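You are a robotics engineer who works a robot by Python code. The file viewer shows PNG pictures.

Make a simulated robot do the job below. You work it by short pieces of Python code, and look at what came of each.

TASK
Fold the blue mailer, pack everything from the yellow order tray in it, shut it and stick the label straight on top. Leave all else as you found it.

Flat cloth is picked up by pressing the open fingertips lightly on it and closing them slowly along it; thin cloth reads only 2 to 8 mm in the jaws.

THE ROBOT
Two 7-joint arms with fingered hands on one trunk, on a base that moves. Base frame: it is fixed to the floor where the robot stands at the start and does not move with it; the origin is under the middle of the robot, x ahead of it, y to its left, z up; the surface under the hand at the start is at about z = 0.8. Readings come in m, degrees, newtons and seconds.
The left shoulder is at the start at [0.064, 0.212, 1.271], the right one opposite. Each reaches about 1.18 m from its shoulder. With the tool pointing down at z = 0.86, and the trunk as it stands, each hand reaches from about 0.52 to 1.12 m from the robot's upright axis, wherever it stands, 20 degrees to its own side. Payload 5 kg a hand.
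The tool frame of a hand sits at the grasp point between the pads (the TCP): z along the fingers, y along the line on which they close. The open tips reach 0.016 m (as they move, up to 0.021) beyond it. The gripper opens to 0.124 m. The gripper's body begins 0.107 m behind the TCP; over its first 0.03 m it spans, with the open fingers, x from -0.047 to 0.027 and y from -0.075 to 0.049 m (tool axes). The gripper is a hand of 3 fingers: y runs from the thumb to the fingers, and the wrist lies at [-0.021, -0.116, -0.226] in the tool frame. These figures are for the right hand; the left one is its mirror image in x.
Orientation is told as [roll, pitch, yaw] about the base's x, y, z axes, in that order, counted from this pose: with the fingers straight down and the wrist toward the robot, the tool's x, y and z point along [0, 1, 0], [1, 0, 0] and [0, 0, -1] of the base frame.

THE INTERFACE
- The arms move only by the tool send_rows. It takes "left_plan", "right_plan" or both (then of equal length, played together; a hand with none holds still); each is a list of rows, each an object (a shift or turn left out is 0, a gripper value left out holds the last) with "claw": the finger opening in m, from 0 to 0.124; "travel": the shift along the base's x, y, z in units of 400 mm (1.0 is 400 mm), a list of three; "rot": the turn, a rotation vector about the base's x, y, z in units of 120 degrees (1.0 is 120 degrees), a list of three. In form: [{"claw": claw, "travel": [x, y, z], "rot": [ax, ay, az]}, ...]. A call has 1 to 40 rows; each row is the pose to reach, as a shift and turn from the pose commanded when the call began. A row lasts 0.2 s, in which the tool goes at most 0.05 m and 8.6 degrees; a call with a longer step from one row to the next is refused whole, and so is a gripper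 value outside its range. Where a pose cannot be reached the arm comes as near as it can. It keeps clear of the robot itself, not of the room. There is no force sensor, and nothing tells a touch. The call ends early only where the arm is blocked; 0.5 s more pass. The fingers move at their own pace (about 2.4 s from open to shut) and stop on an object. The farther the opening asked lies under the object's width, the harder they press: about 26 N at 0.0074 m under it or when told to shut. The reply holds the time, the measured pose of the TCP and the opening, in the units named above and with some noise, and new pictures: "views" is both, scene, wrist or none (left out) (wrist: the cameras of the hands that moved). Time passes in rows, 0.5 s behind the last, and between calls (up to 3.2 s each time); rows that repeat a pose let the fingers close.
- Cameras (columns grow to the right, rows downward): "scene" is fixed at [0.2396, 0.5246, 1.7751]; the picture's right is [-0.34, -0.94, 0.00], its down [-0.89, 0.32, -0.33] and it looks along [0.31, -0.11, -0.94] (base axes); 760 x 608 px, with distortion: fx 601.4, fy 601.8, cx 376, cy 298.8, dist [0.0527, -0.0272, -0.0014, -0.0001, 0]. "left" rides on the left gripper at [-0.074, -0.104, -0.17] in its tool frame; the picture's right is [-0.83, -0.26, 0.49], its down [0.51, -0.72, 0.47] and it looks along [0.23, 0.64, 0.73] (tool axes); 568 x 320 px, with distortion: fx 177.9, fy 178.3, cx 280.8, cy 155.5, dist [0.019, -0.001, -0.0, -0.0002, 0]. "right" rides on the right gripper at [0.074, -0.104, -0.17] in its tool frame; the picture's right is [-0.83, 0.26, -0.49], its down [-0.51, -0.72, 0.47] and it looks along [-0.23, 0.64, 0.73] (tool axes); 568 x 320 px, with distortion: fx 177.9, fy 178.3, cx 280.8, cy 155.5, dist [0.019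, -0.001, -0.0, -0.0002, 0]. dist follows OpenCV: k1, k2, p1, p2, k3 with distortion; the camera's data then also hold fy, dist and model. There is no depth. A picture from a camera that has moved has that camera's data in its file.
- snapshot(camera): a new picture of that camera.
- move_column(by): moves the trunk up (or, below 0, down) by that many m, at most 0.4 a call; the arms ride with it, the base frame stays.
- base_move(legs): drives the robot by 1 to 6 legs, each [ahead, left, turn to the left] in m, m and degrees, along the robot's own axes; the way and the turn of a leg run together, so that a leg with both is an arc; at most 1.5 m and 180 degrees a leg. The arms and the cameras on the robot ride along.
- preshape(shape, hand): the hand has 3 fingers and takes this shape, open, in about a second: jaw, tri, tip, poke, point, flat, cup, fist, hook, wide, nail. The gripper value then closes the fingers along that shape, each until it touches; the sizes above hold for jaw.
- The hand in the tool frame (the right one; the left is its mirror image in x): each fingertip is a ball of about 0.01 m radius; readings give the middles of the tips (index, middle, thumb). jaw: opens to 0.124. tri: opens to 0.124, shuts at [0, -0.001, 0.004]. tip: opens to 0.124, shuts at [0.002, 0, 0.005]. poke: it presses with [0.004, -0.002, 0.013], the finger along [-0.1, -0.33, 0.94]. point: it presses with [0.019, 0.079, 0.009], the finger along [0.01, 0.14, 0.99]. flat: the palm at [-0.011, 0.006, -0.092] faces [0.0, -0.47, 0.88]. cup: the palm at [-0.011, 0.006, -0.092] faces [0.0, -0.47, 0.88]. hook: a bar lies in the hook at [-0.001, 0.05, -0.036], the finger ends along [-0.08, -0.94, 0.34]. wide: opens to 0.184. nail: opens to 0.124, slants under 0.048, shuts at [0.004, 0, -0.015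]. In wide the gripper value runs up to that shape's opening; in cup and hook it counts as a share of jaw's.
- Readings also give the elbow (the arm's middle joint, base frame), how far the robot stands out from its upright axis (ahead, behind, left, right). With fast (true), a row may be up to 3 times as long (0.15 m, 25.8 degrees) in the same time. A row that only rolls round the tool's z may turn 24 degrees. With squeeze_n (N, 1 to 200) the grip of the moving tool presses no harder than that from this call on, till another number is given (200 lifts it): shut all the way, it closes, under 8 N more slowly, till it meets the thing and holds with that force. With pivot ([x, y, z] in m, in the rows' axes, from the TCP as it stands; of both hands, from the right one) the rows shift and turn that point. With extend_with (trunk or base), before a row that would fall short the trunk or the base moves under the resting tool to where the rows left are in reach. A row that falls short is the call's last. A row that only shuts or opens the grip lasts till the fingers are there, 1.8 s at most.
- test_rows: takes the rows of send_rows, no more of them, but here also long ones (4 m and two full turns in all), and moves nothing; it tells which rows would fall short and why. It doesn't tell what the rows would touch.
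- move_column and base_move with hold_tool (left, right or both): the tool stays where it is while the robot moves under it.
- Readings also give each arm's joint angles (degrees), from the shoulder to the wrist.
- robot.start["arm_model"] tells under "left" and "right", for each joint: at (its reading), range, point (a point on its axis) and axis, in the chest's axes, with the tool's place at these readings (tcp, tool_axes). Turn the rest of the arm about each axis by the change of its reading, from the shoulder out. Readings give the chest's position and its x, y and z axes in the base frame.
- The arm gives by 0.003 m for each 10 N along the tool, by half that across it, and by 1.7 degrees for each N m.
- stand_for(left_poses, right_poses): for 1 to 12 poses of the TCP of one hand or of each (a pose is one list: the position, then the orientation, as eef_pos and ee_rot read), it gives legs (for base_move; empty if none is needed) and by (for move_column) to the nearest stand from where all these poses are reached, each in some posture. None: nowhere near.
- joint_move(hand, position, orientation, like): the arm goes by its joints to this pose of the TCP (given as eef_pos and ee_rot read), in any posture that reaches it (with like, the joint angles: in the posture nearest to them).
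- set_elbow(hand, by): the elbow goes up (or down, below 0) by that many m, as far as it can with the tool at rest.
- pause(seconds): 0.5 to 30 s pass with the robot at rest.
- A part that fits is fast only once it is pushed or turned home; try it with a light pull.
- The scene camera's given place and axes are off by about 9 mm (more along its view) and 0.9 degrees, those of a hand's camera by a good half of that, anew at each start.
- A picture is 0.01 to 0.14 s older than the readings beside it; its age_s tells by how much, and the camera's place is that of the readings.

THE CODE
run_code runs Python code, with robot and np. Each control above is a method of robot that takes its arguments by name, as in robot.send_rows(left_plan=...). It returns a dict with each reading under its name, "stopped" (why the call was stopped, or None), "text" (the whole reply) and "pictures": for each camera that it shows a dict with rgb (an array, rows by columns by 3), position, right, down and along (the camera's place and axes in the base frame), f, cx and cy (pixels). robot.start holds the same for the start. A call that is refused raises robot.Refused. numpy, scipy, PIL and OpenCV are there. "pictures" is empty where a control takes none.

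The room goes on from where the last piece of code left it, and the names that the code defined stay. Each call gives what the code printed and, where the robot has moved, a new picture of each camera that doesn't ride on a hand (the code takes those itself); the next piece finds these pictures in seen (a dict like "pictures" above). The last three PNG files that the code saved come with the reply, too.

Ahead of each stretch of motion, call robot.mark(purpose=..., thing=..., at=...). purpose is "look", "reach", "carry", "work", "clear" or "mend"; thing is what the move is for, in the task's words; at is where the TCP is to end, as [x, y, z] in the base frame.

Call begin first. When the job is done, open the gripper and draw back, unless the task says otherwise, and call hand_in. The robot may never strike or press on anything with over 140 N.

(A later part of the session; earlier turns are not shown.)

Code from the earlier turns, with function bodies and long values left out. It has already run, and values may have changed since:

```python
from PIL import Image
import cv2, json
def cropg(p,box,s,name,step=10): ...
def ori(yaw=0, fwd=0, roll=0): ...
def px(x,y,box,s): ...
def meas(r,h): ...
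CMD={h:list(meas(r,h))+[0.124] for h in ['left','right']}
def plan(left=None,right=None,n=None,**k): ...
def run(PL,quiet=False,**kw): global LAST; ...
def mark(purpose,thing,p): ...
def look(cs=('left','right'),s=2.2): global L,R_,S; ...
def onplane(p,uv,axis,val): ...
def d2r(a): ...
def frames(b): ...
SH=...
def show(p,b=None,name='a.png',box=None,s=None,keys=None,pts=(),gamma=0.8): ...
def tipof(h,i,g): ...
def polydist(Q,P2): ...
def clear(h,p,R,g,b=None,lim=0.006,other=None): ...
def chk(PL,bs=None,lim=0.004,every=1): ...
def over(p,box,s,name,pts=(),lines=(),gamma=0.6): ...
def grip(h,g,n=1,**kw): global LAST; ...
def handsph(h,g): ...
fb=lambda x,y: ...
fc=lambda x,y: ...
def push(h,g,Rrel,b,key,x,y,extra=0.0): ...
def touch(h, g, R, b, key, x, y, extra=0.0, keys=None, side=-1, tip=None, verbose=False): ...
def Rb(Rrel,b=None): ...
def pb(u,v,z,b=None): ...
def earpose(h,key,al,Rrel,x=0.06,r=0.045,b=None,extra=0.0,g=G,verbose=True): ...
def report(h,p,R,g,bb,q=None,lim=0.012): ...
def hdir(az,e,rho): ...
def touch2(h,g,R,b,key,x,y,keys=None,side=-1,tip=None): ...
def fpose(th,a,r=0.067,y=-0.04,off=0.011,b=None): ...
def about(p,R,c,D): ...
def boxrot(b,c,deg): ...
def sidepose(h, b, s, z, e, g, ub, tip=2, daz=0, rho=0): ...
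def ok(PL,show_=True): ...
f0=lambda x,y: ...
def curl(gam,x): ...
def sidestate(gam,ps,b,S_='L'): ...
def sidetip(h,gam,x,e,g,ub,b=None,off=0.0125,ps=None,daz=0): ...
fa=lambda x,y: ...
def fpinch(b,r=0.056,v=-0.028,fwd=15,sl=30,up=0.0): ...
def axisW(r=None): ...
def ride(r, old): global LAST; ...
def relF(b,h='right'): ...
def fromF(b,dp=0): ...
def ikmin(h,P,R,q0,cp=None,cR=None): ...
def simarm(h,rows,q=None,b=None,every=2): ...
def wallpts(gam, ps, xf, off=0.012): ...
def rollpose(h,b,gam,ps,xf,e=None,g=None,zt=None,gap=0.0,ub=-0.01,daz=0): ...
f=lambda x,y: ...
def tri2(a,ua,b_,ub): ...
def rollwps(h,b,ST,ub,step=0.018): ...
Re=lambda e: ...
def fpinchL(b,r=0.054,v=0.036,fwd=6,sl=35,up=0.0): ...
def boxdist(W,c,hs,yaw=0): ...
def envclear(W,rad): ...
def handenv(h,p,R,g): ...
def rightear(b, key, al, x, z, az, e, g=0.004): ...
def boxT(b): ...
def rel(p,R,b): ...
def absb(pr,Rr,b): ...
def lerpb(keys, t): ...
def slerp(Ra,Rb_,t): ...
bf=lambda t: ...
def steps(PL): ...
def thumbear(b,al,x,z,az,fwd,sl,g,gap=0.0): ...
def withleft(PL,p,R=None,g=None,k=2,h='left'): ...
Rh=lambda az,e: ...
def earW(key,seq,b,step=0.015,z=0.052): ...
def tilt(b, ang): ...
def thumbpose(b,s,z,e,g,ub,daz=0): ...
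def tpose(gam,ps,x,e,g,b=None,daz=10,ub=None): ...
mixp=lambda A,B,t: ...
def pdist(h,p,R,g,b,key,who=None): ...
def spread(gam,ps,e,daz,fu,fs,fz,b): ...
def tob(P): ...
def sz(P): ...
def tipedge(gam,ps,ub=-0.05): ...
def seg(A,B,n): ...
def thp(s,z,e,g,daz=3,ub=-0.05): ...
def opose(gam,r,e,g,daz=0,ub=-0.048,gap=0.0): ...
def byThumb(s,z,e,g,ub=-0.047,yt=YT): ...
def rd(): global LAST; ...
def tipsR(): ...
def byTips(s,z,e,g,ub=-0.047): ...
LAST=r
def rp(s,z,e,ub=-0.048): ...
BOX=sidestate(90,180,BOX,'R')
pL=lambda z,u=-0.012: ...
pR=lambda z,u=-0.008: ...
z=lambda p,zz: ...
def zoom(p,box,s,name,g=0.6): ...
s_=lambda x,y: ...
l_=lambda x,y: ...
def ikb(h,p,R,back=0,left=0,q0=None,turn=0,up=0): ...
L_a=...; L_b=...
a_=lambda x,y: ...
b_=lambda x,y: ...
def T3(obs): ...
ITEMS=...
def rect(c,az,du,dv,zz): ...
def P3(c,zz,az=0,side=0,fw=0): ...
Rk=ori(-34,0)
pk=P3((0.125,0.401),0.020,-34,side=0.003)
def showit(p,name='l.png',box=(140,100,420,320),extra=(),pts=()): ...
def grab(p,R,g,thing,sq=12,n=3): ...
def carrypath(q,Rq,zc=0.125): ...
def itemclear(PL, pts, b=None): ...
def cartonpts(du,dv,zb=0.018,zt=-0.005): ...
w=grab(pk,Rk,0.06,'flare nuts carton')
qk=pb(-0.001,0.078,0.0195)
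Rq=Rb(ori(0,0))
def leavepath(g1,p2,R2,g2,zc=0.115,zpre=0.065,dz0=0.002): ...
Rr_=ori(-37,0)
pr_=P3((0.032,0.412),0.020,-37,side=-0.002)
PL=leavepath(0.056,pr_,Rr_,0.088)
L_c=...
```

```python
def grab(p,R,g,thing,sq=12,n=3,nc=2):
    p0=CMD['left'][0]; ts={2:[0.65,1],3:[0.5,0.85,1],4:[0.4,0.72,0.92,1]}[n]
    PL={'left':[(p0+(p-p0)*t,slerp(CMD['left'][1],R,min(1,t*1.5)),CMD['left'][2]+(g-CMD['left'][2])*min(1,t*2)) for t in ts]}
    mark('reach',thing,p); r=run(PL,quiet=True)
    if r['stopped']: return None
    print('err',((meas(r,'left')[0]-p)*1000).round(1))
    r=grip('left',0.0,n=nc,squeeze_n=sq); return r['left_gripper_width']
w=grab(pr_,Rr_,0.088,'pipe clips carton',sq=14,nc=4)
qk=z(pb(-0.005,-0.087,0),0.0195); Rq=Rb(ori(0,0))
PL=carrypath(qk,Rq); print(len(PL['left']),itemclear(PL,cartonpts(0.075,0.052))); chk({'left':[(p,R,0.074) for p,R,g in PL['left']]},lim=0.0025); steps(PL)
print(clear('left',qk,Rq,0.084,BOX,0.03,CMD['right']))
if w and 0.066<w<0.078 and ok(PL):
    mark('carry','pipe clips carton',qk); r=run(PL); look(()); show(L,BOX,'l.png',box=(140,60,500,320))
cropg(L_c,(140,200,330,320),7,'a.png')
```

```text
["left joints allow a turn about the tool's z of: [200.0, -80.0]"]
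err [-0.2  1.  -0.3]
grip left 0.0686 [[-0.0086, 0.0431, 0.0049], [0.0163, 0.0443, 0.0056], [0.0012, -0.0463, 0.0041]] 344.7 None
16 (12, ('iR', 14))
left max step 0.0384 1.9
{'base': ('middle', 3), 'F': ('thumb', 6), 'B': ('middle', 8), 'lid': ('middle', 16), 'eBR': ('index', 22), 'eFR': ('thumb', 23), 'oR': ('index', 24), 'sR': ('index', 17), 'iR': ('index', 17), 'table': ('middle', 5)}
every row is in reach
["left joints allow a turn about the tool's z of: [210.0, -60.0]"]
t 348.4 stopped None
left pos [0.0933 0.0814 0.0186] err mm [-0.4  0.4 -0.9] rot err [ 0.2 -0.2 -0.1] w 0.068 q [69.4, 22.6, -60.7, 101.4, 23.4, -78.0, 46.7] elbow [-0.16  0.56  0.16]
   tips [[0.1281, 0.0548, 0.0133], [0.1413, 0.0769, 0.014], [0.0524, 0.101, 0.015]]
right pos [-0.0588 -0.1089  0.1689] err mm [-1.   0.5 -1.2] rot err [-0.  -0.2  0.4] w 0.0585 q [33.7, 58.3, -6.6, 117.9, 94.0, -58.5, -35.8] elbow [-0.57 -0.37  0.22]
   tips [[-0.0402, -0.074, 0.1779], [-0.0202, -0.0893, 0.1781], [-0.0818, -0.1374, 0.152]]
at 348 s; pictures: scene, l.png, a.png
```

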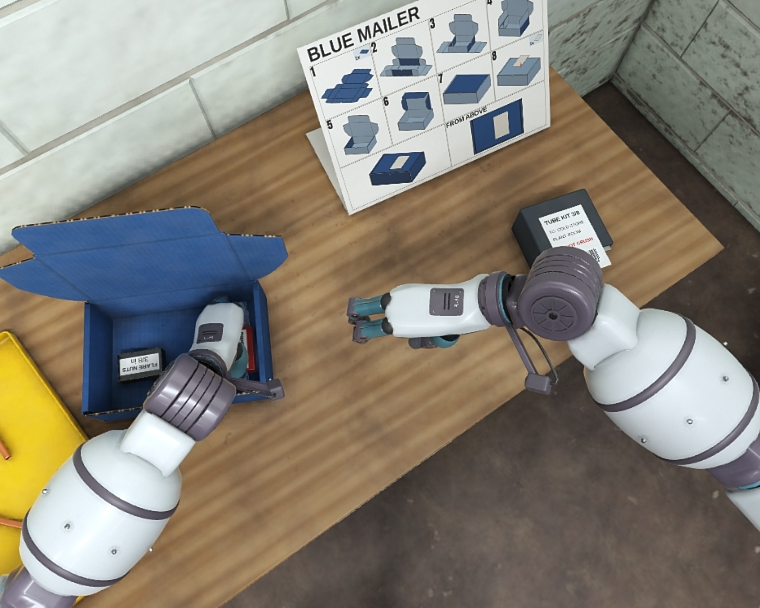

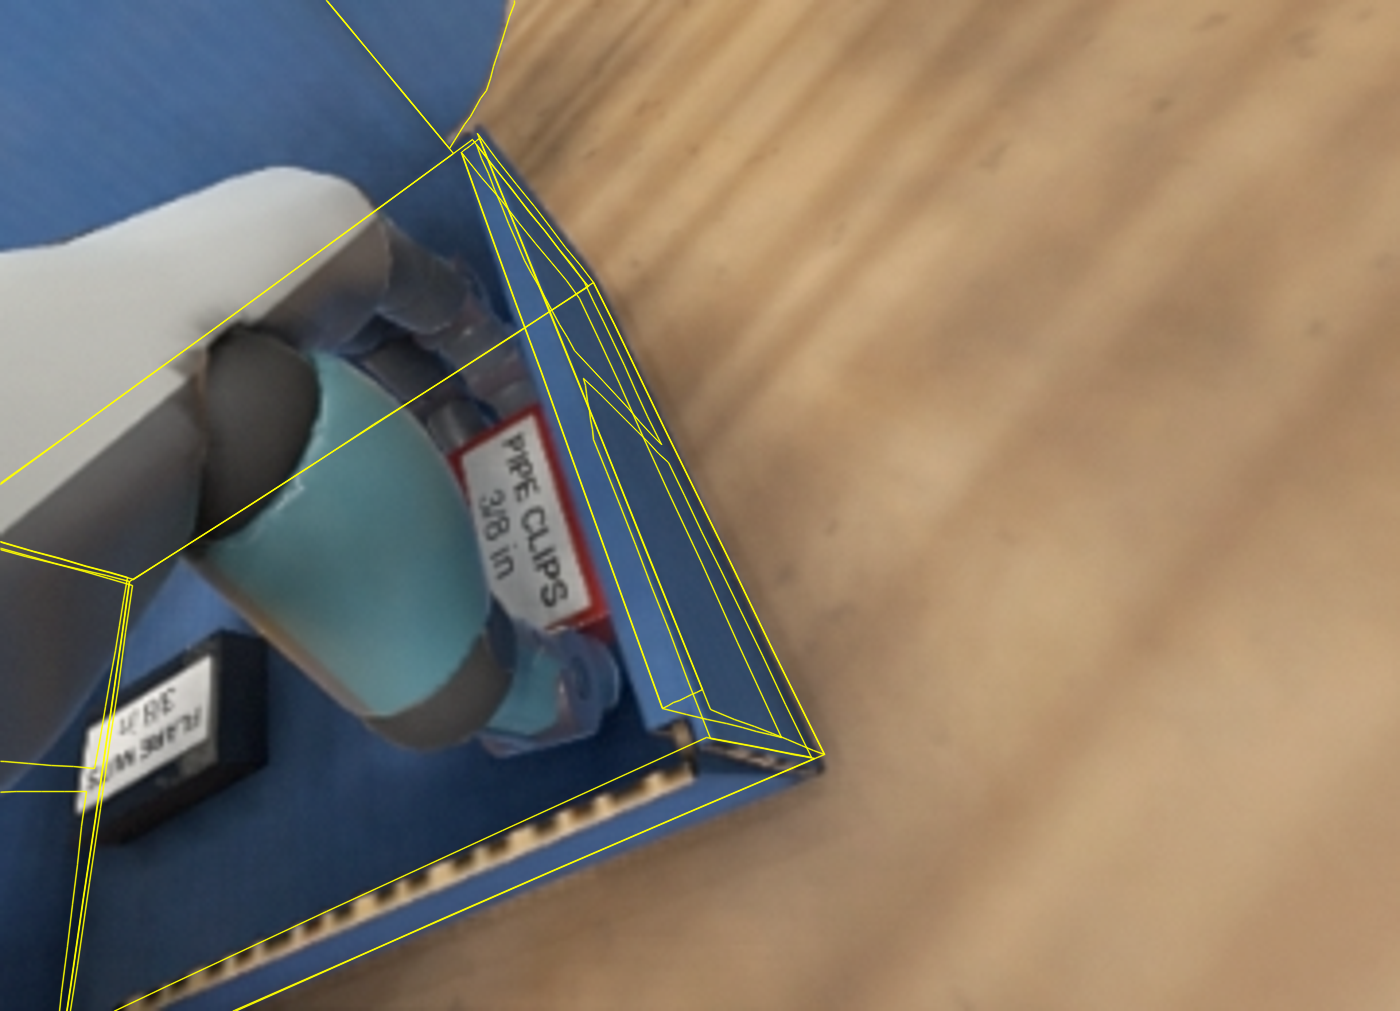

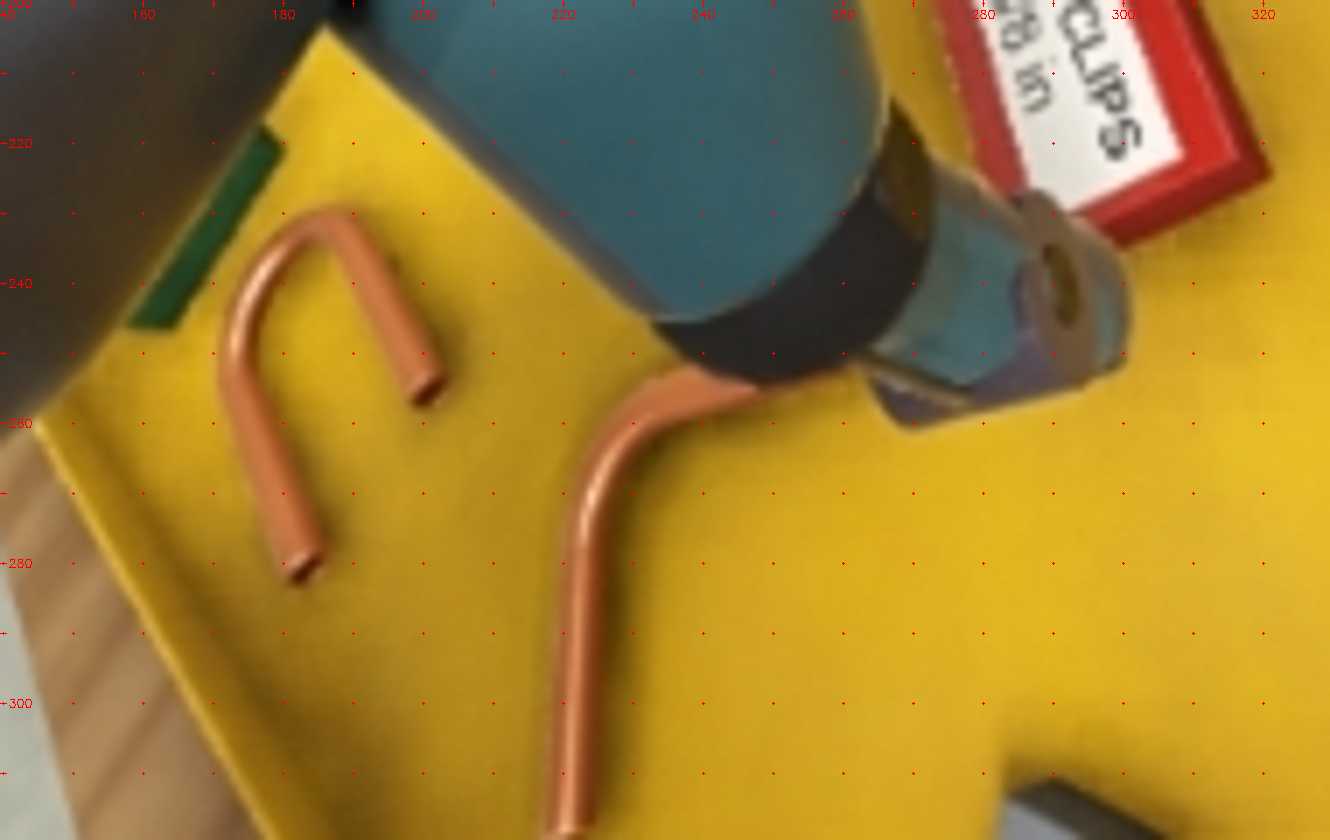

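```python
c_=lambda x,y:px(x,y,(140,200,330,320),7)
print('L',[onplane(L_c,c_(*c),2,0.007).round(3).tolist() for c in [(700,388),(625,430),(590,500),(568,835)]])
print('U',[onplane(L_c,c_(*c),2,0.007).round(3).tolist() for c in [(427,392),(350,235),(320,220),(262,270),(236,360),(303,568)]])
print('Uend',T3([(L_c,c_(427,392)),(L_a,a_(451,893)),(L_b,b_(336,520))]),T3([(L_c,c_(303,568)),(L_b,b_(212,594))]),'Lend',T3([(L_c,c_(568,835)),(L_b,b_(338,966))]))
print('grey corner',onplane(L_c,c_(1010,797),2,0.024).round(3),onplane(L_c,c_(1055,778),2,0.003).round(3))
def poly(P,ds=0.004):
    P=np.array(P,float); out=[P[0]]
    for a,b in zip(P[:-1],P[1:]):
        n=max(1,int(round(np.linalg.norm(b-a)/ds))); out+=list(a+(b-a)*np.linspace(0,1,n+1)[1:,None])
    return np.array(out)
TUB={'L':poly([(0.040,0.479),(0.077,0.513),(0.085,0.528),(0.080,0.546),(0.050,0.580)]),
     'U':poly([(0.144,0.559),(0.202,0.554),(0.218,0.560),(0.226,0.574),(0.221,0.590),(0.206,0.598),(0.148,0.604)]),
     'O':poly([(0.148,0.465),(0.207,0.470),(0.248,0.505),(0.305,0.512)])}
l3=lambda P:np.c_[P,np.full(len(P),0.007)]
showit(L_c,'a.png',box=(140,190,330,320),extra=[l3(P) for P in TUB.values()])
showit(L_a,'b.png',box=(170,190,350,320),extra=[l3(P) for P in TUB.values()])
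showit(L_b,'c.png',box=(190,180,350,320),extra=[l3(P) for P in TUB.values()])
```

```text
L [[0.077, 0.513, 0.007], [0.089, 0.53, 0.007], [0.087, 0.544, 0.007], [0.052, 0.581, 0.007]]
U [[0.147, 0.559, 0.007], [0.205, 0.553, 0.007], [0.22, 0.557, 0.007], [0.23, 0.577, 0.007], [0.217, 0.595, 0.007], [0.151, 0.603, 0.007]]
Uend (array([0.1429, 0.556 , 0.0108]), [[0.3, -0.2], [0.3, -0.3], [-0.5, 0.2]]) (array([0.1463, 0.5996, 0.0116]), [[0.0, -0.0], [-0.0, -0.0]]) Lend (array([0.049 , 0.5774, 0.0114]), [[0.5, -0.3], [-0.3, 0.0]])
grey corner [-0.023  0.511  0.024] [-0.021  0.513  0.003]
at 348 s; pictures: a.png, b.png, c.png
```

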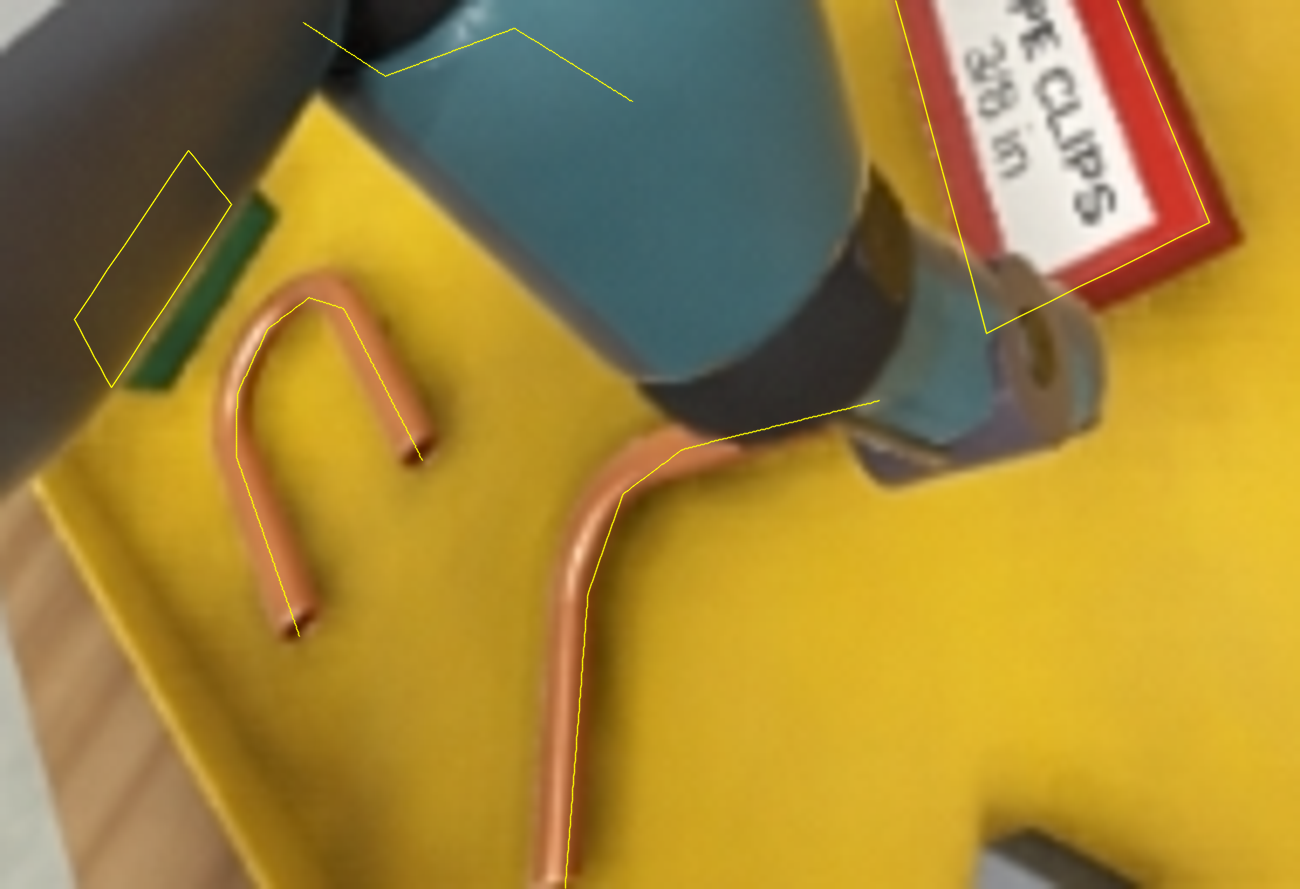

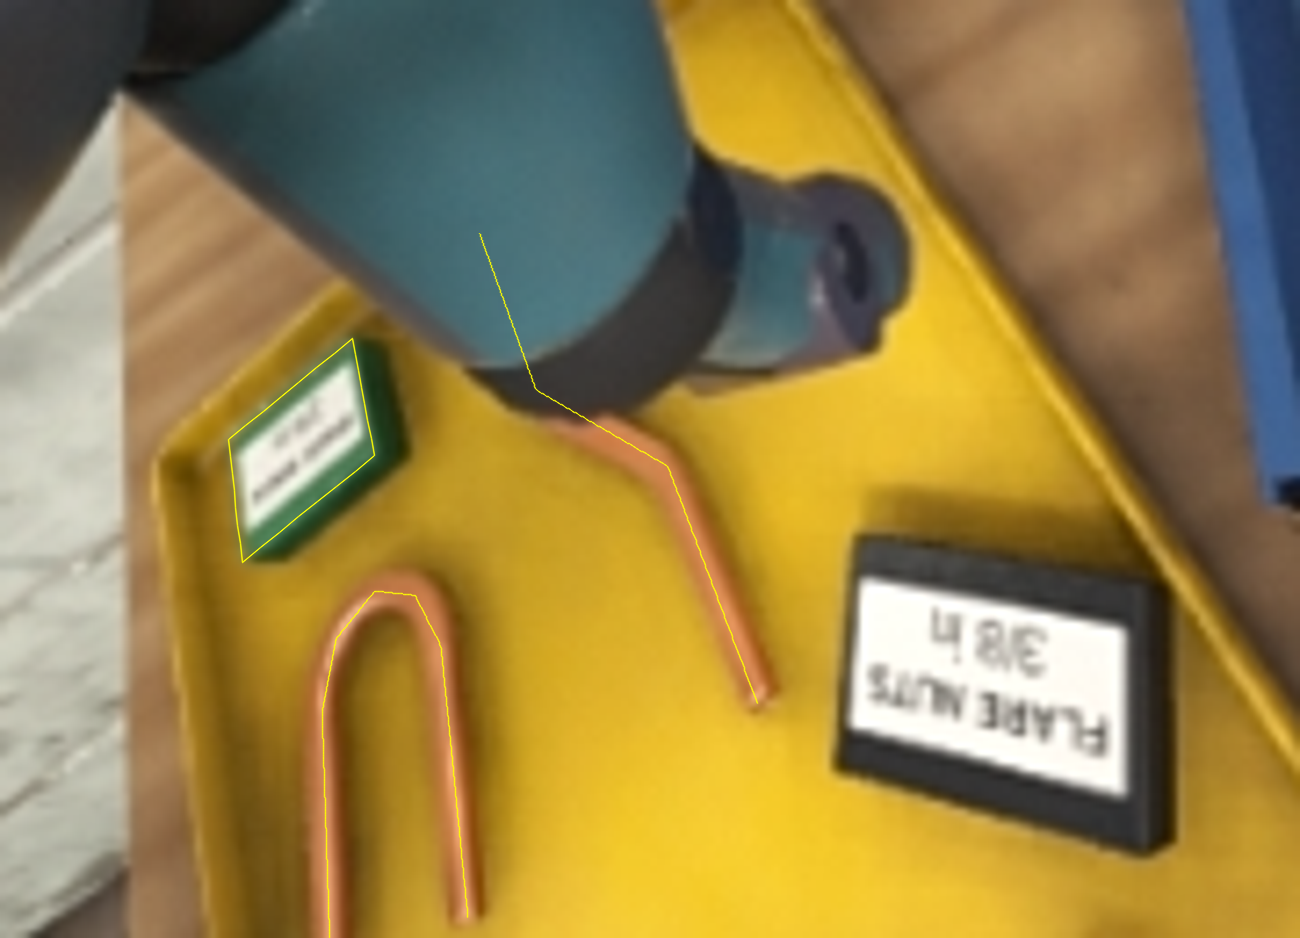

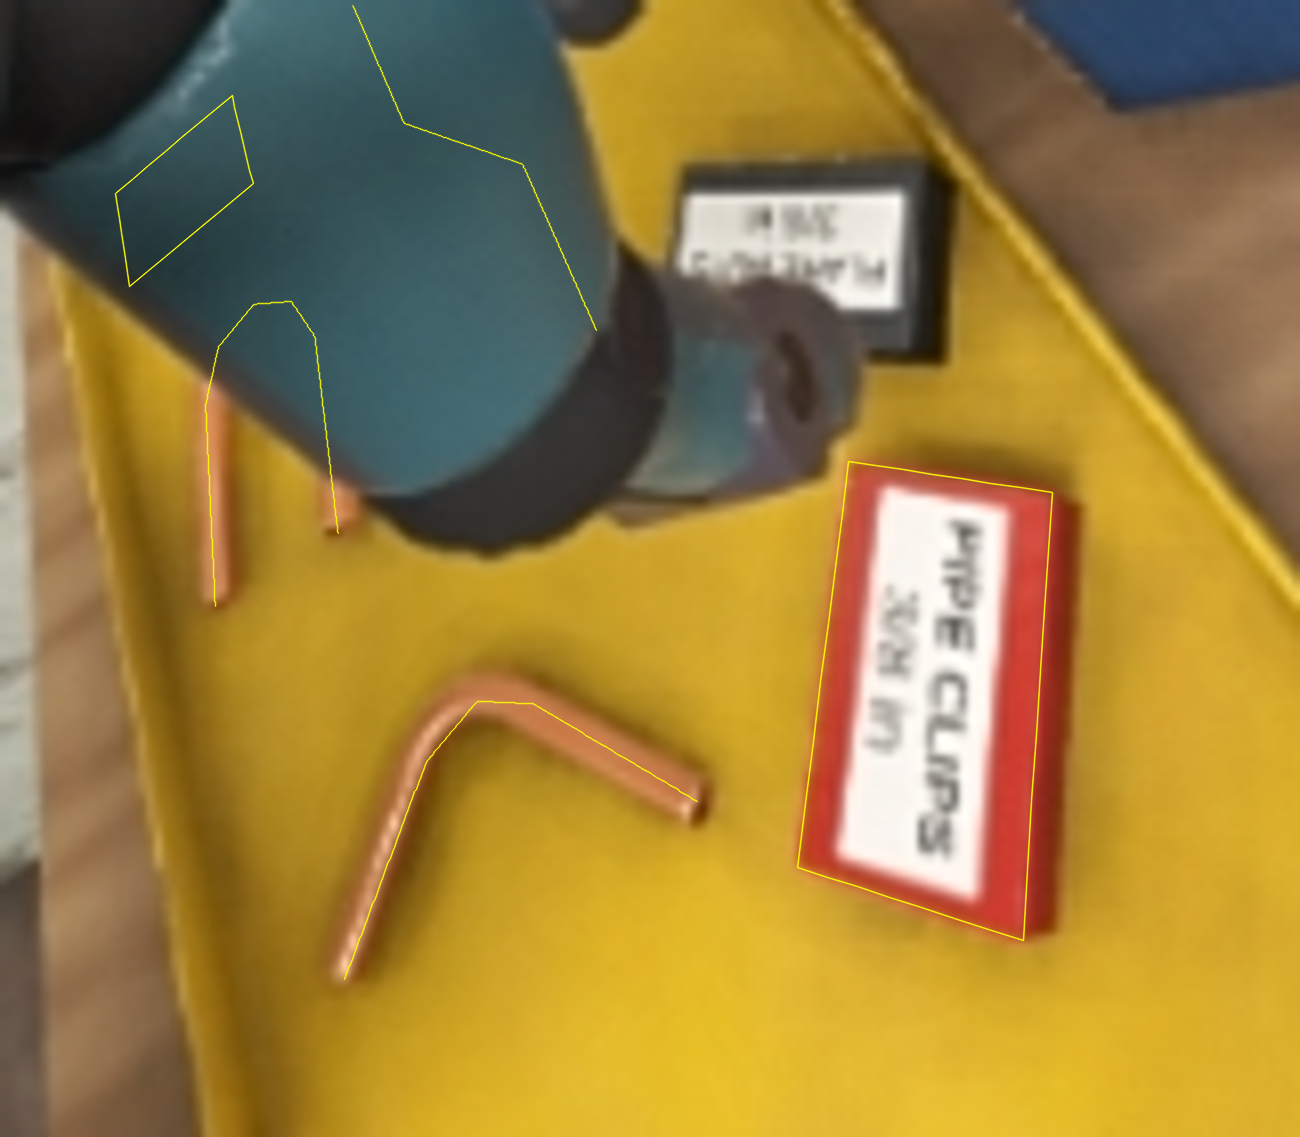

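```python
TUB={'L':poly([(0.039,0.477),(0.076,0.512),(0.086,0.528),(0.083,0.543),(0.050,0.579)]),
     'U':poly([(0.144,0.557),(0.202,0.552),(0.218,0.557),(0.227,0.574),(0.221,0.589),(0.206,0.596),(0.148,0.601)]),
     'O':poly([(0.147,0.464),(0.206,0.470),(0.247,0.504),(0.304,0.511)])}
GR={'L':[((0.0635,0.500),-46.6)],'U':[((0.180,0.554),-95),((0.165,0.555),-95)],'O':[((0.223,0.484),-50.3),((0.183,0.4677),-84.2)]}
CART=[((-0.001,0.075),(0.0225,0.035)),((-0.005,-0.085),(0.037,0.0235))]
def cartd(P,hh=0.025):
    P=np.atleast_2d(P); return np.min([boxdist(P,np.r_[c,hh/2],np.r_[s,hh/2]) for c,s in CART],axis=0)
C_,rad_,nm_=handsph('left',0.022); low=C_[:,2]>-0.09; Cw,rw=C_,rad_
rot2=lambda a:np.array([[np.cos(d2r(a)),-np.sin(d2r(a))],[np.sin(d2r(a)),np.cos(d2r(a))]])
cands={}
for k in TUB:
    out=[]
    for gi,(gp,az) in enumerate(GR[k]):
        loc=(TUB[k]-gp)@rot2(az)
        for ps in range(-110,41,5):
            Hh=Cw@ori(ps,0).T+[0,0,0.019]; Tl=loc@rot2(ps).T
            zt=Hh[:,2]-rw*0.3
            back=(Hh[:,0]+rw)[zt<0.33].max(); m=zt<0.088
            front=(Hh[m,0]-rw[m]).min(); lf=(Hh[m,1]+rw[m]).max(); rt=(Hh[m,1]-rw[m]).min()
            for u in np.arange(-0.06,0.061,0.004):
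                if u+back>0.082 or u+front<-0.083 or u+Tl[:,0].min()<-0.066 or u+Tl[:,0].max()>0.076: continue
                for v in np.arange(-0.08,0.081,0.004):
                    if v+lf>0.119 or v+rt<-0.118 or abs(v+Tl[:,1]).max()>0.105: continue
                    T=Tl+[u,v]; dc=cartd(np.c_[T,np.full(len(T),0.008)]).min()-0.005
                    if dc<0.003: continue
                    lo=Hh[:,2]<0.05; Hl=Hh[lo]+[u,v,0]; dh=(cartd(Hl)-rw[lo]).min()
                    if dh<0.003: continue
                    tips=np.array([ori(ps,0)@tipof('left',i,0.022) for i in range(3)])[:,:2]+[u,v]
                    out.append(dict(gi=gi,ps=ps,u=u,v=v,T=T[::2],tips=tips,turn=abs(ps+BOX['yaw']-az),m=min(dc,dh)))
    cands[k]=out; print(k,len(out))
from scipy.spatial.distance import cdist
import itertools
rng=np.random.default_rng(0); best=[]
for it in range(150000):
    c={k:cands[k][rng.integers(len(cands[k]))] for k in 'LUO'}
    d=cdist(c['L']['T'],c['O']['T']).min()
    if d<0.012: continue
    d=min(d,cdist(c['U']['T'],c['O']['T']).min(),cdist(c['L']['T'],c['U']['T']).min())
    if d<0.012: continue
    for order in itertools.permutations('LUO'):
        f=min(cdist(c[b]['tips'],c[a]['T']).min() for i,a in enumerate(order) for b in order[i+1:])
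        if f>0.017: best.append((sum(c[k]['turn'] for k in c)-3000*min(d-0.012,f-0.017,min(c[k]['m'] for k in c)-0.002,0.006),order,c,d,f))
best.sort(key=lambda t:t[0]); print(len(best))
for s,order,c,d,f in best[:6]: print(round(s),order,round(d,3),round(f,3),{k:(c[k]['gi'],c[k]['ps'],round(c[k]['u'],3),round(c[k]['v'],3),round(c[k]['m'],3)) for k in c})
def drawlay(c,name='a.png'):
    im=np.full((800,1100,3),255,np.uint8); f=lambda p:(int(550-p[1]*4000),int(400-p[0]*4000))
    cv2.rectangle(im,f((0.086,0.124)),f((-0.086,-0.124)),(0,0,200),2)
    for cc,s in CART: cv2.rectangle(im,f(np.add(cc,s)),f(np.subtract(cc,s)),(0,0,0),2)
    for k in c:
        cv2.polylines(im,[np.array([f(p) for p in c[k]['T']])],False,(200,100,50),38)
        for t in c[k]['tips']: cv2.circle(im,f(t),40,(0,150,0),1)
    Image.fromarray(im).save(name)
if best: drawlay(best[0][2])
```

```text
L 294
U 230
O 82
0
at 348 s; pictures: none, as the robot has not moved
```

```python
def pair(a,b):
    A,B=cands[a],cands[b]; D=np.zeros((len(A),len(B))); Fab=D.copy(); Fba=D.copy()
    TB=np.array([c['T'] for c in B]); PB=np.array([c['tips'] for c in B])
    for i,c in enumerate(A):
        D[i]=np.linalg.norm(TB[:,:,None]-c['T'][None,None],axis=3).min((1,2))
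        Fab[i]=np.linalg.norm(PB[:,:,None]-c['T'][None,None],axis=3).min((1,2))  # b placed after a
        Fba[i]=np.linalg.norm(TB[:,:,None]-c['tips'][None,None],axis=3).min((1,2))
    return D,Fab,Fba
PR={(a,b):pair(a,b) for a,b in [('L','U'),('L','O'),('U','O')]}
for k,(D,F1,F2) in PR.items(): print(k,D.max().round(3),(D>0.011).sum(),((D>0.011)&(np.maximum(F1,F2)>0.016)).sum())
D3=np.minimum(np.minimum(PR['L','U'][0][:,:,None],PR['L','O'][0][:,None,:]),PR['U','O'][0][None])
print(D3.max())
i,j,k=np.unravel_index(D3.argmax(),D3.shape); c={'L':cands['L'][i],'U':cands['U'][j],'O':cands['O'][k]}; drawlay(c)
print({k:(c[k]['gi'],c[k]['ps'],round(c[k]['u'],3),round(c[k]['v'],3),round(c[k]['m'],3)) for k in c})
for k in cands: print(k,sorted(set((c['gi'],c['ps']) for c in cands[k])))
```

```text
('L', 'U') 0.018 612 608
('L', 'O') 0.023 45 5
('U', 'O') 0.015 40 12
0.005606331498311809
{'L': (0, -70, np.float64(0.032), np.float64(-0.004), np.float64(0.004)), 'U': (0, 10, np.float64(-0.016), np.float64(-0.016), np.float64(0.005)), 'O': (1, 10, np.float64(-0.004), np.float64(-0.016), np.float64(0.005))}
L [(0, -85), (0, -80), (0, -75), (0, -70), (0, -65), (0, -30), (0, -25), (0, -20), (0, -15), (0, -10), (0, -5), (0, 0), (0, 5), (0, 10), (0, 15), (0, 20), (0, 25), (0, 30), (0, 35), (0, 40)]
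U [(0, -80), (0, -75), (0, -70), (0, -65), (0, -30), (0, -25), (0, -10), (0, -5), (0, 0), (0, 5), (0, 10), (0, 15), (0, 20), (0, 25), (0, 30), (0, 35), (0, 40), (1, -80), (1, -75), (1, -70), (1, -65), (1, -10), (1, -5), (1, 0), (1, 5), (1, 10), (1, 15), (1, 20), (1, 25), (1, 30), (1, 35), (1, 40)]
O [(0, -35), (0, -30), (0, -25), (1, -45), (1, -40), (1, 10), (1, 15), (1, 20), (1, 25), (1, 30)]
at 348 s; pictures: a.png
```

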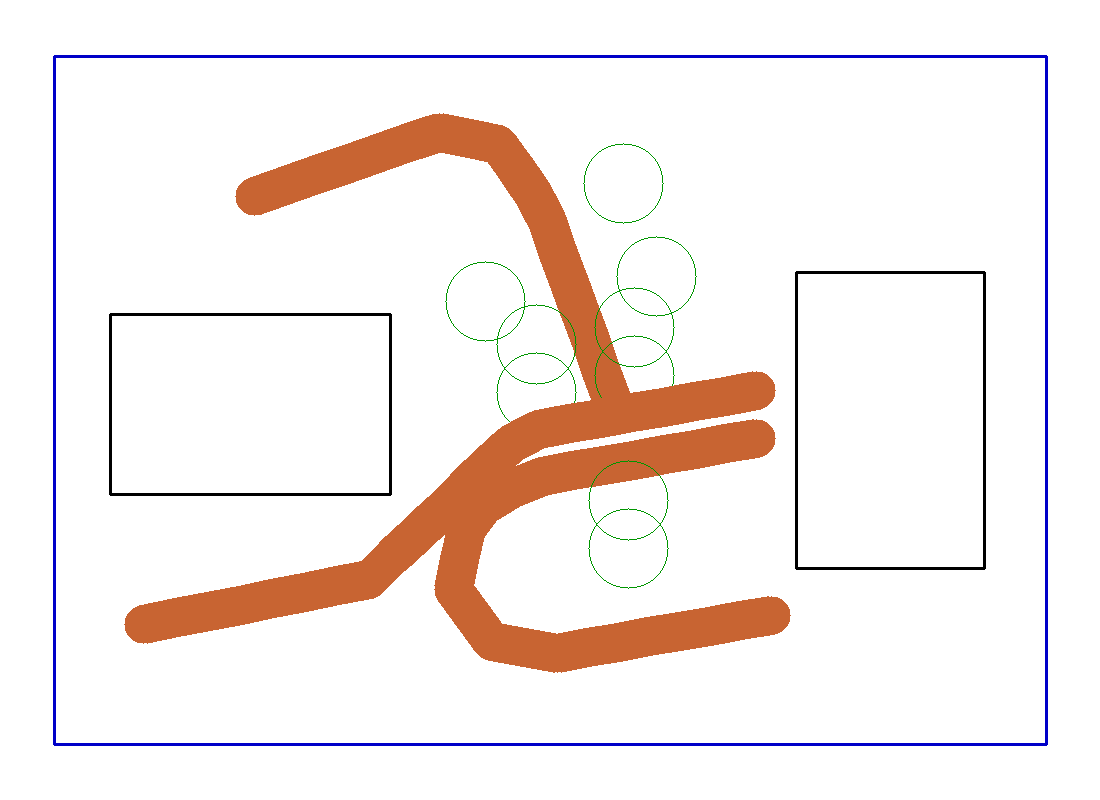

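```python
D,F1,F2=PR['L','U']; res=[]
for i,j in zip(*np.where((D>0.0125)&(np.maximum(F1,F2)>0.0175))):
    a,b=cands['L'][i],cands['U'][j]; res.append((a['turn']+b['turn']-4000*min(D[i,j]-0.0125,max(F1[i,j],F2[i,j])-0.0175,a['m']-0.003,b['m']-0.003,0.004),i,j))
res.sort(); print(len(res))
for s,i,j in res[:8]:
    print(round(s),round(D[i,j],4),'U after L',round(F1[i,j],4),'L after U',round(F2[i,j],4),[(c['gi'],c['ps'],round(c['u'],3),round(c['v'],3),round(c['m'],3)) for c in (cands['L'][i],cands['U'][j])])
O_=sorted([c for c in cands['O'] if c['gi']==0],key=lambda c:-c['m'])[0]; print(O_['ps'],O_['u'],O_['v'],O_['m'])
s,i,j=res[0]; LAY={'L':cands['L'][i],'U':cands['U'][j],'O':O_}; drawlay(LAY)
```

```text
390
96 0.0151 U after L 0.0057 L after U 0.032 [(0, -65, np.float64(0.028), np.float64(-0.012), np.float64(0.007)), (0, -10, np.float64(-0.016), np.float64(-0.016), np.float64(0.005))]
96 0.0143 U after L 0.0084 L after U 0.0319 [(0, -65, np.float64(0.028), np.float64(-0.008), np.float64(0.009)), (0, -10, np.float64(-0.016), np.float64(-0.016), np.float64(0.005))]
98 0.0138 U after L 0.0087 L after U 0.0324 [(0, -65, np.float64(0.028), np.float64(-0.004), np.float64(0.005)), (0, -10, np.float64(-0.016), np.float64(-0.016), np.float64(0.005))]
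100 0.0147 U after L 0.0038 L after U 0.0337 [(0, -65, np.float64(0.028), np.float64(-0.008), np.float64(0.009)), (0, -5, np.float64(-0.016), np.float64(-0.012), np.float64(0.005))]
100 0.0145 U after L 0.0005 L after U 0.0333 [(0, -65, np.float64(0.028), np.float64(-0.012), np.float64(0.007)), (0, -5, np.float64(-0.016), np.float64(-0.012), np.float64(0.005))]
101 0.0157 U after L 0.0021 L after U 0.0317 [(0, -65, np.float64(0.028), np.float64(-0.016), np.float64(0.004)), (0, -10, np.float64(-0.016), np.float64(-0.016), np.float64(0.005))]
101 0.0133 U after L 0.0055 L after U 0.0295 [(0, -65, np.float64(0.028), np.float64(-0.016), np.float64(0.004)), (1, -10, np.float64(-0.016), np.float64(-0.032), np.float64(0.004))]
101 0.0173 U after L 0.0057 L after U 0.0377 [(0, -70, np.float64(0.032), np.float64(-0.012), np.float64(0.007)), (0, -10, np.float64(-0.016), np.float64(-0.016), np.float64(0.005))]
-35 0.004000000000000059 -0.007999999999999938 0.01584342260190428
at 348 s; pictures: a.png
```

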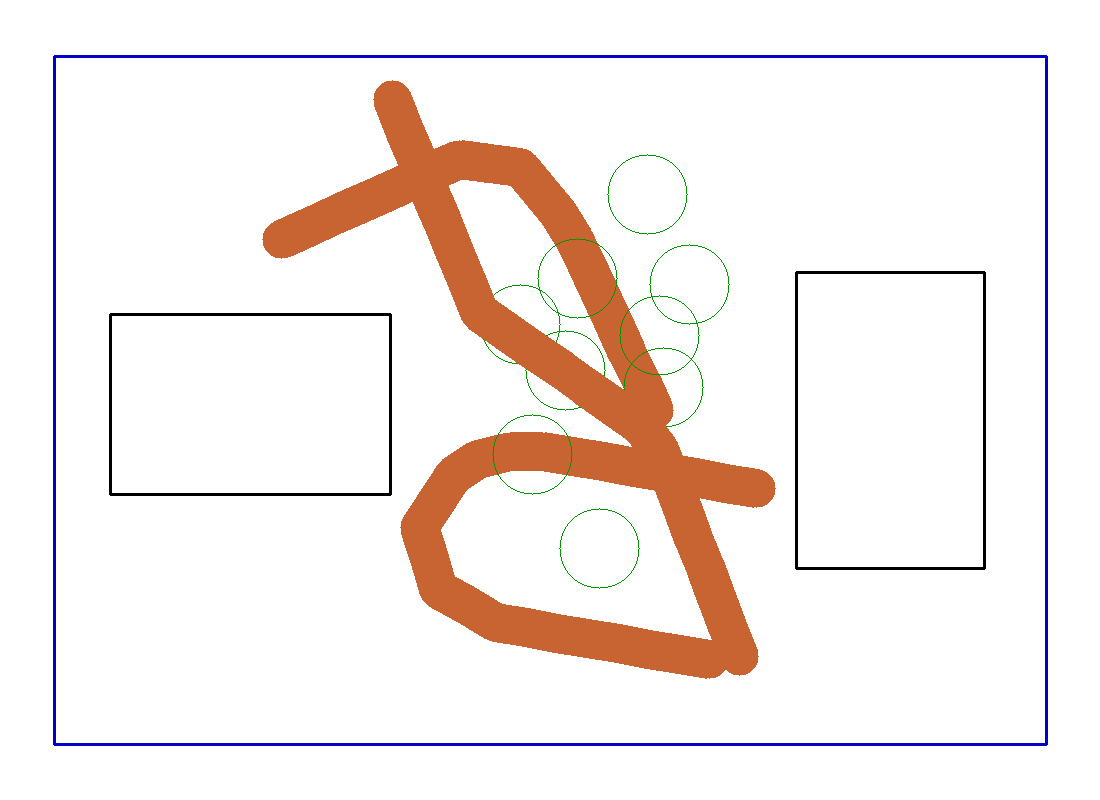

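```python
Ru=ori(-95,0); pu=P3((0.180,0.554),0.018)
def leavepath(g1,p2,R2,g2,zc=0.115,zpre=0.06,dz0=0.002,mid=None):
    p,R,g=CMD['left']; d=p2-p; d[2]=0; dn=d/np.linalg.norm(d)
    pm=z(p,max(p[2],meas(LAST,'left')[0][2]-0.001))
    rows=[(pm,R,g1),(pm+[0,0,dz0],R,g1)]
    old=CMD['left']; CMD['left']=list(rows[-1])
    W=[(pm+[0,0,0.03],R,g1,0.028),(z(p,zc-0.02),R,g1),(z(p+dn*0.025,zc),slerp(R,R2,0.03),g1)]
    if mid is not None: W.append(mid)
    PL=plan(left=W+[(z(p2-dn*0.03,zc-0.01),slerp(R,R2,0.97),g2),(z(p2,zpre+0.012),R2,g2),(z(p2,zpre),R2,g2,0.03)])
    CMD['left']=old
    PL['left']=rows+PL['left']; return PL
PL=leavepath(0.083,pu,Ru,0.022,mid=(z(pb(-0.03,0.17,0),0.118),ori(-48,0),0.04)); print(len(PL['left'])); steps(PL); chk(PL,lim=0.004)
simarm('left',PL['left'],every=5); print(handenv('left',z(pu,0.06),Ru,0.022))
if ok(PL):
    mark('reach','copper U-bend',pu); r=run(PL); look(()); ITEMS.pop('red',None)
    showit(L,pts=[pu+Ru@tipof('left',i,0.022) for i in range(3)],box=(160,100,480,320),extra=[np.c_[P,np.full(len(P),0.009)] for P in TUB.values()]); L_d=L
    show(S,BOX,'s.png',box=(0,260,300,608),keys=['F'])
```

```text
19
left max step 0.0383 7.2
0 {'left': {'base': ('middle', 3)}}
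0 [0.094 0.081 0.02 ] [ 69  23 -61 101  24 -78  47] 0.0 0.0 el [-0.16  0.55  0.16] env 62 box 115
5 [0.111 0.139 0.115] [ 74  29 -55 107  36 -81  39] 0.0 0.0 el [-0.14  0.61  0.21] env 107 box 180
10 [0.178 0.318 0.118] [ 73  46 -48 100  62 -67   3] 0.0 0.0 el [-0.18  0.73  0.26] env 156 box 242
15 [0.176 0.479 0.108] [ 71  53 -41  86  94 -77 -55] 0.0 0.0 el [-0.22  0.78  0.28] env 185 box 339
18 [0.18  0.554 0.06 ] [ 70  53 -41  74  99 -84 -77] 0.0 0.0 el [-0.22  0.78  0.28] env 164 box 363
('middle', 5)
every row is in reach
["left joints allow a turn about the tool's z of: [110.0, -220.0]"]
t 353.5 stopped None
left pos [0.1818 0.5539 0.0584] err mm [ 1.8 -0.1 -1.6] rot err [-0.3 -0.4  0.1] w 0.0218 q [70.9, 53.5, -42.8, 74.0, 100.3, -83.0, -77.5] elbow [-0.22  0.78  0.28]
   tips [[0.1711, 0.5357, 0.0541], [0.1949, 0.5327, 0.0539], [0.1838, 0.5739, 0.056]]
right pos [-0.0586 -0.1089  0.1691] err mm [-0.8  0.4 -1. ] rot err [-0.1 -0.3  0.4] w 0.0585 q [33.6, 58.2, -6.7, 117.8, 94.0, -58.5, -35.8] elbow [-0.58 -0.37  0.22]
   tips [[-0.04, -0.0741, 0.1781], [-0.0201, -0.0893, 0.1783], [-0.0816, -0.1374, 0.1522]]
at 353 s; pictures: scene, l.png, s.png
```

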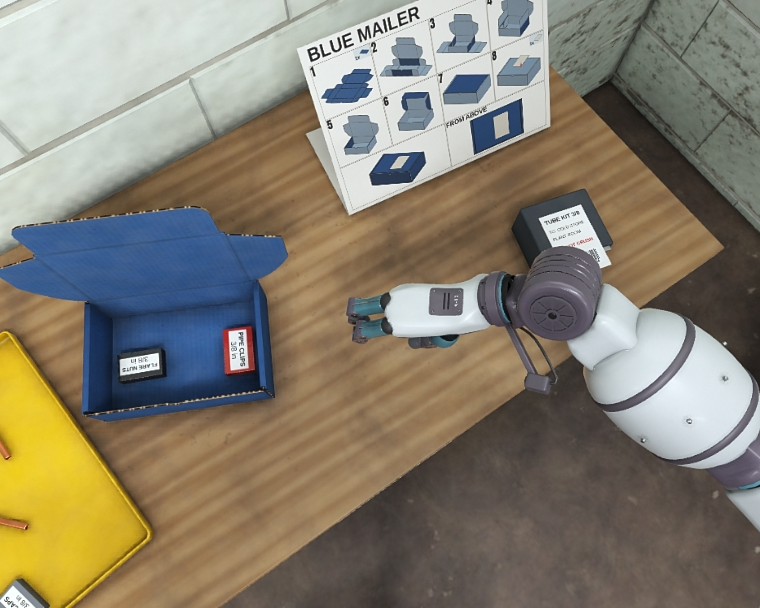

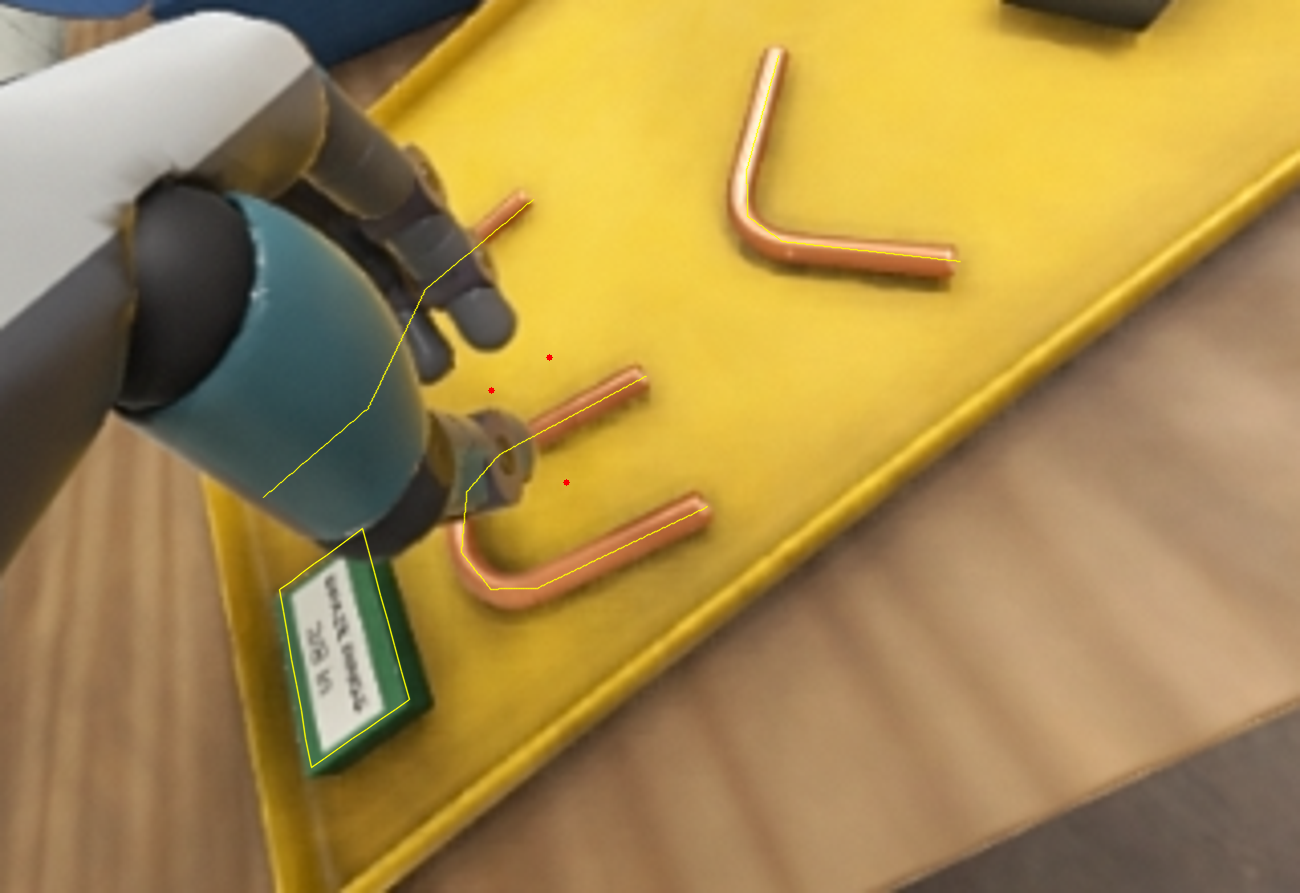

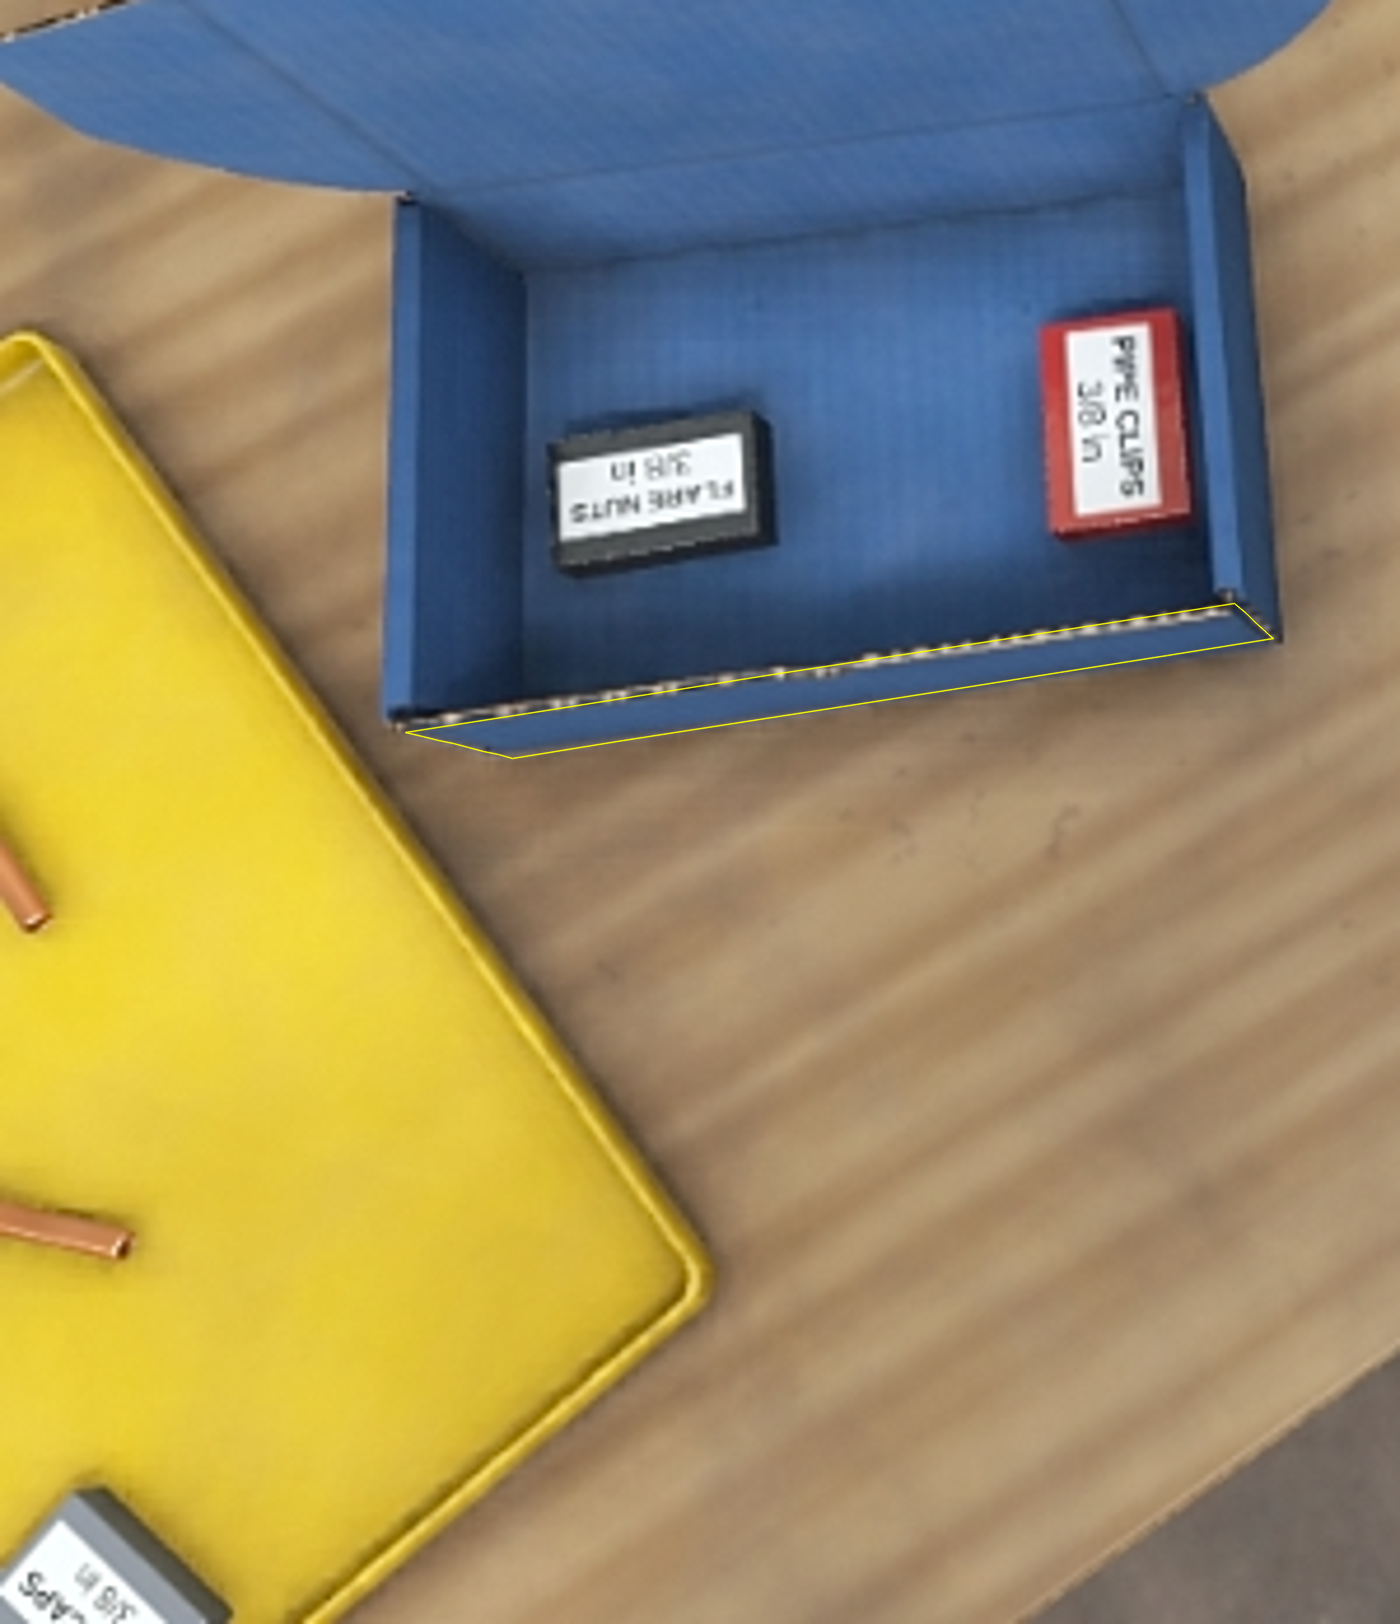

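```python
cropg(L_d,(370,30,568,180),7,'a.png')
w=grab(pu+[-0.001,0,-0.0005],Ru,0.022,'copper U-bend',sq=10,nc=4)
p=CMD['left'][0]
qu=z(pb(-0.016,-0.015,0),0.0185); Rqu=Rb(ori(-10,0))
mark('carry','copper U-bend',qu)
r=run({'left':[(p+[0,0,d],Ru,0.0) for d in (0.007,0.016,0.03)]}); print(r['left_fingertips']); look(())
showit(L,box=(160,100,480,320),extra=[np.c_[TUB['U'],np.full(len(TUB['U']),0.039)]])
```

```text
["left joints allow a turn about the tool's z of: [110.0, -230.0]"]
err [0.9 1.1 2.6]
grip left 0.0181 [[-0.0079, 0.0141, 0.0023], [0.0149, 0.017, 0.0037], [-0.0009, -0.0116, 0.0013]] 355.5 None
["left joints allow a turn about the tool's z of: [110.0, -220.0]"]
t 356.6 stopped None
left pos [0.178  0.5529 0.0472] err mm [-1.  -1.1 -0.3] rot err [-0.1 -0.3  0. ] w 0.0028 q [70.4, 53.5, -43.4, 73.9, 100.2, -82.1, -77.9] elbow [-0.22  0.78  0.28]
   tips [[0.1691, 0.5424, 0.0418], [0.1921, 0.5405, 0.0424], [0.1793, 0.5644, 0.0442]]
right pos [-0.059  -0.1101  0.1695] err mm [-1.2 -0.8 -0.6] rot err [-0.  -0.2  0.4] w 0.0585 q [33.6, 58.2, -6.7, 117.8, 94.0, -58.5, -35.9] elbow [-0.58 -0.37  0.23]
   tips [[-0.0404, -0.0753, 0.1785], [-0.0205, -0.0906, 0.1787], [-0.082, -0.1386, 0.1526]]
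[[-0.008, 0.0112, 0.0054], [0.0151, 0.0111, 0.0049], [0.0003, -0.0116, 0.003]]
at 357 s; pictures: scene, a.png, l.png
```

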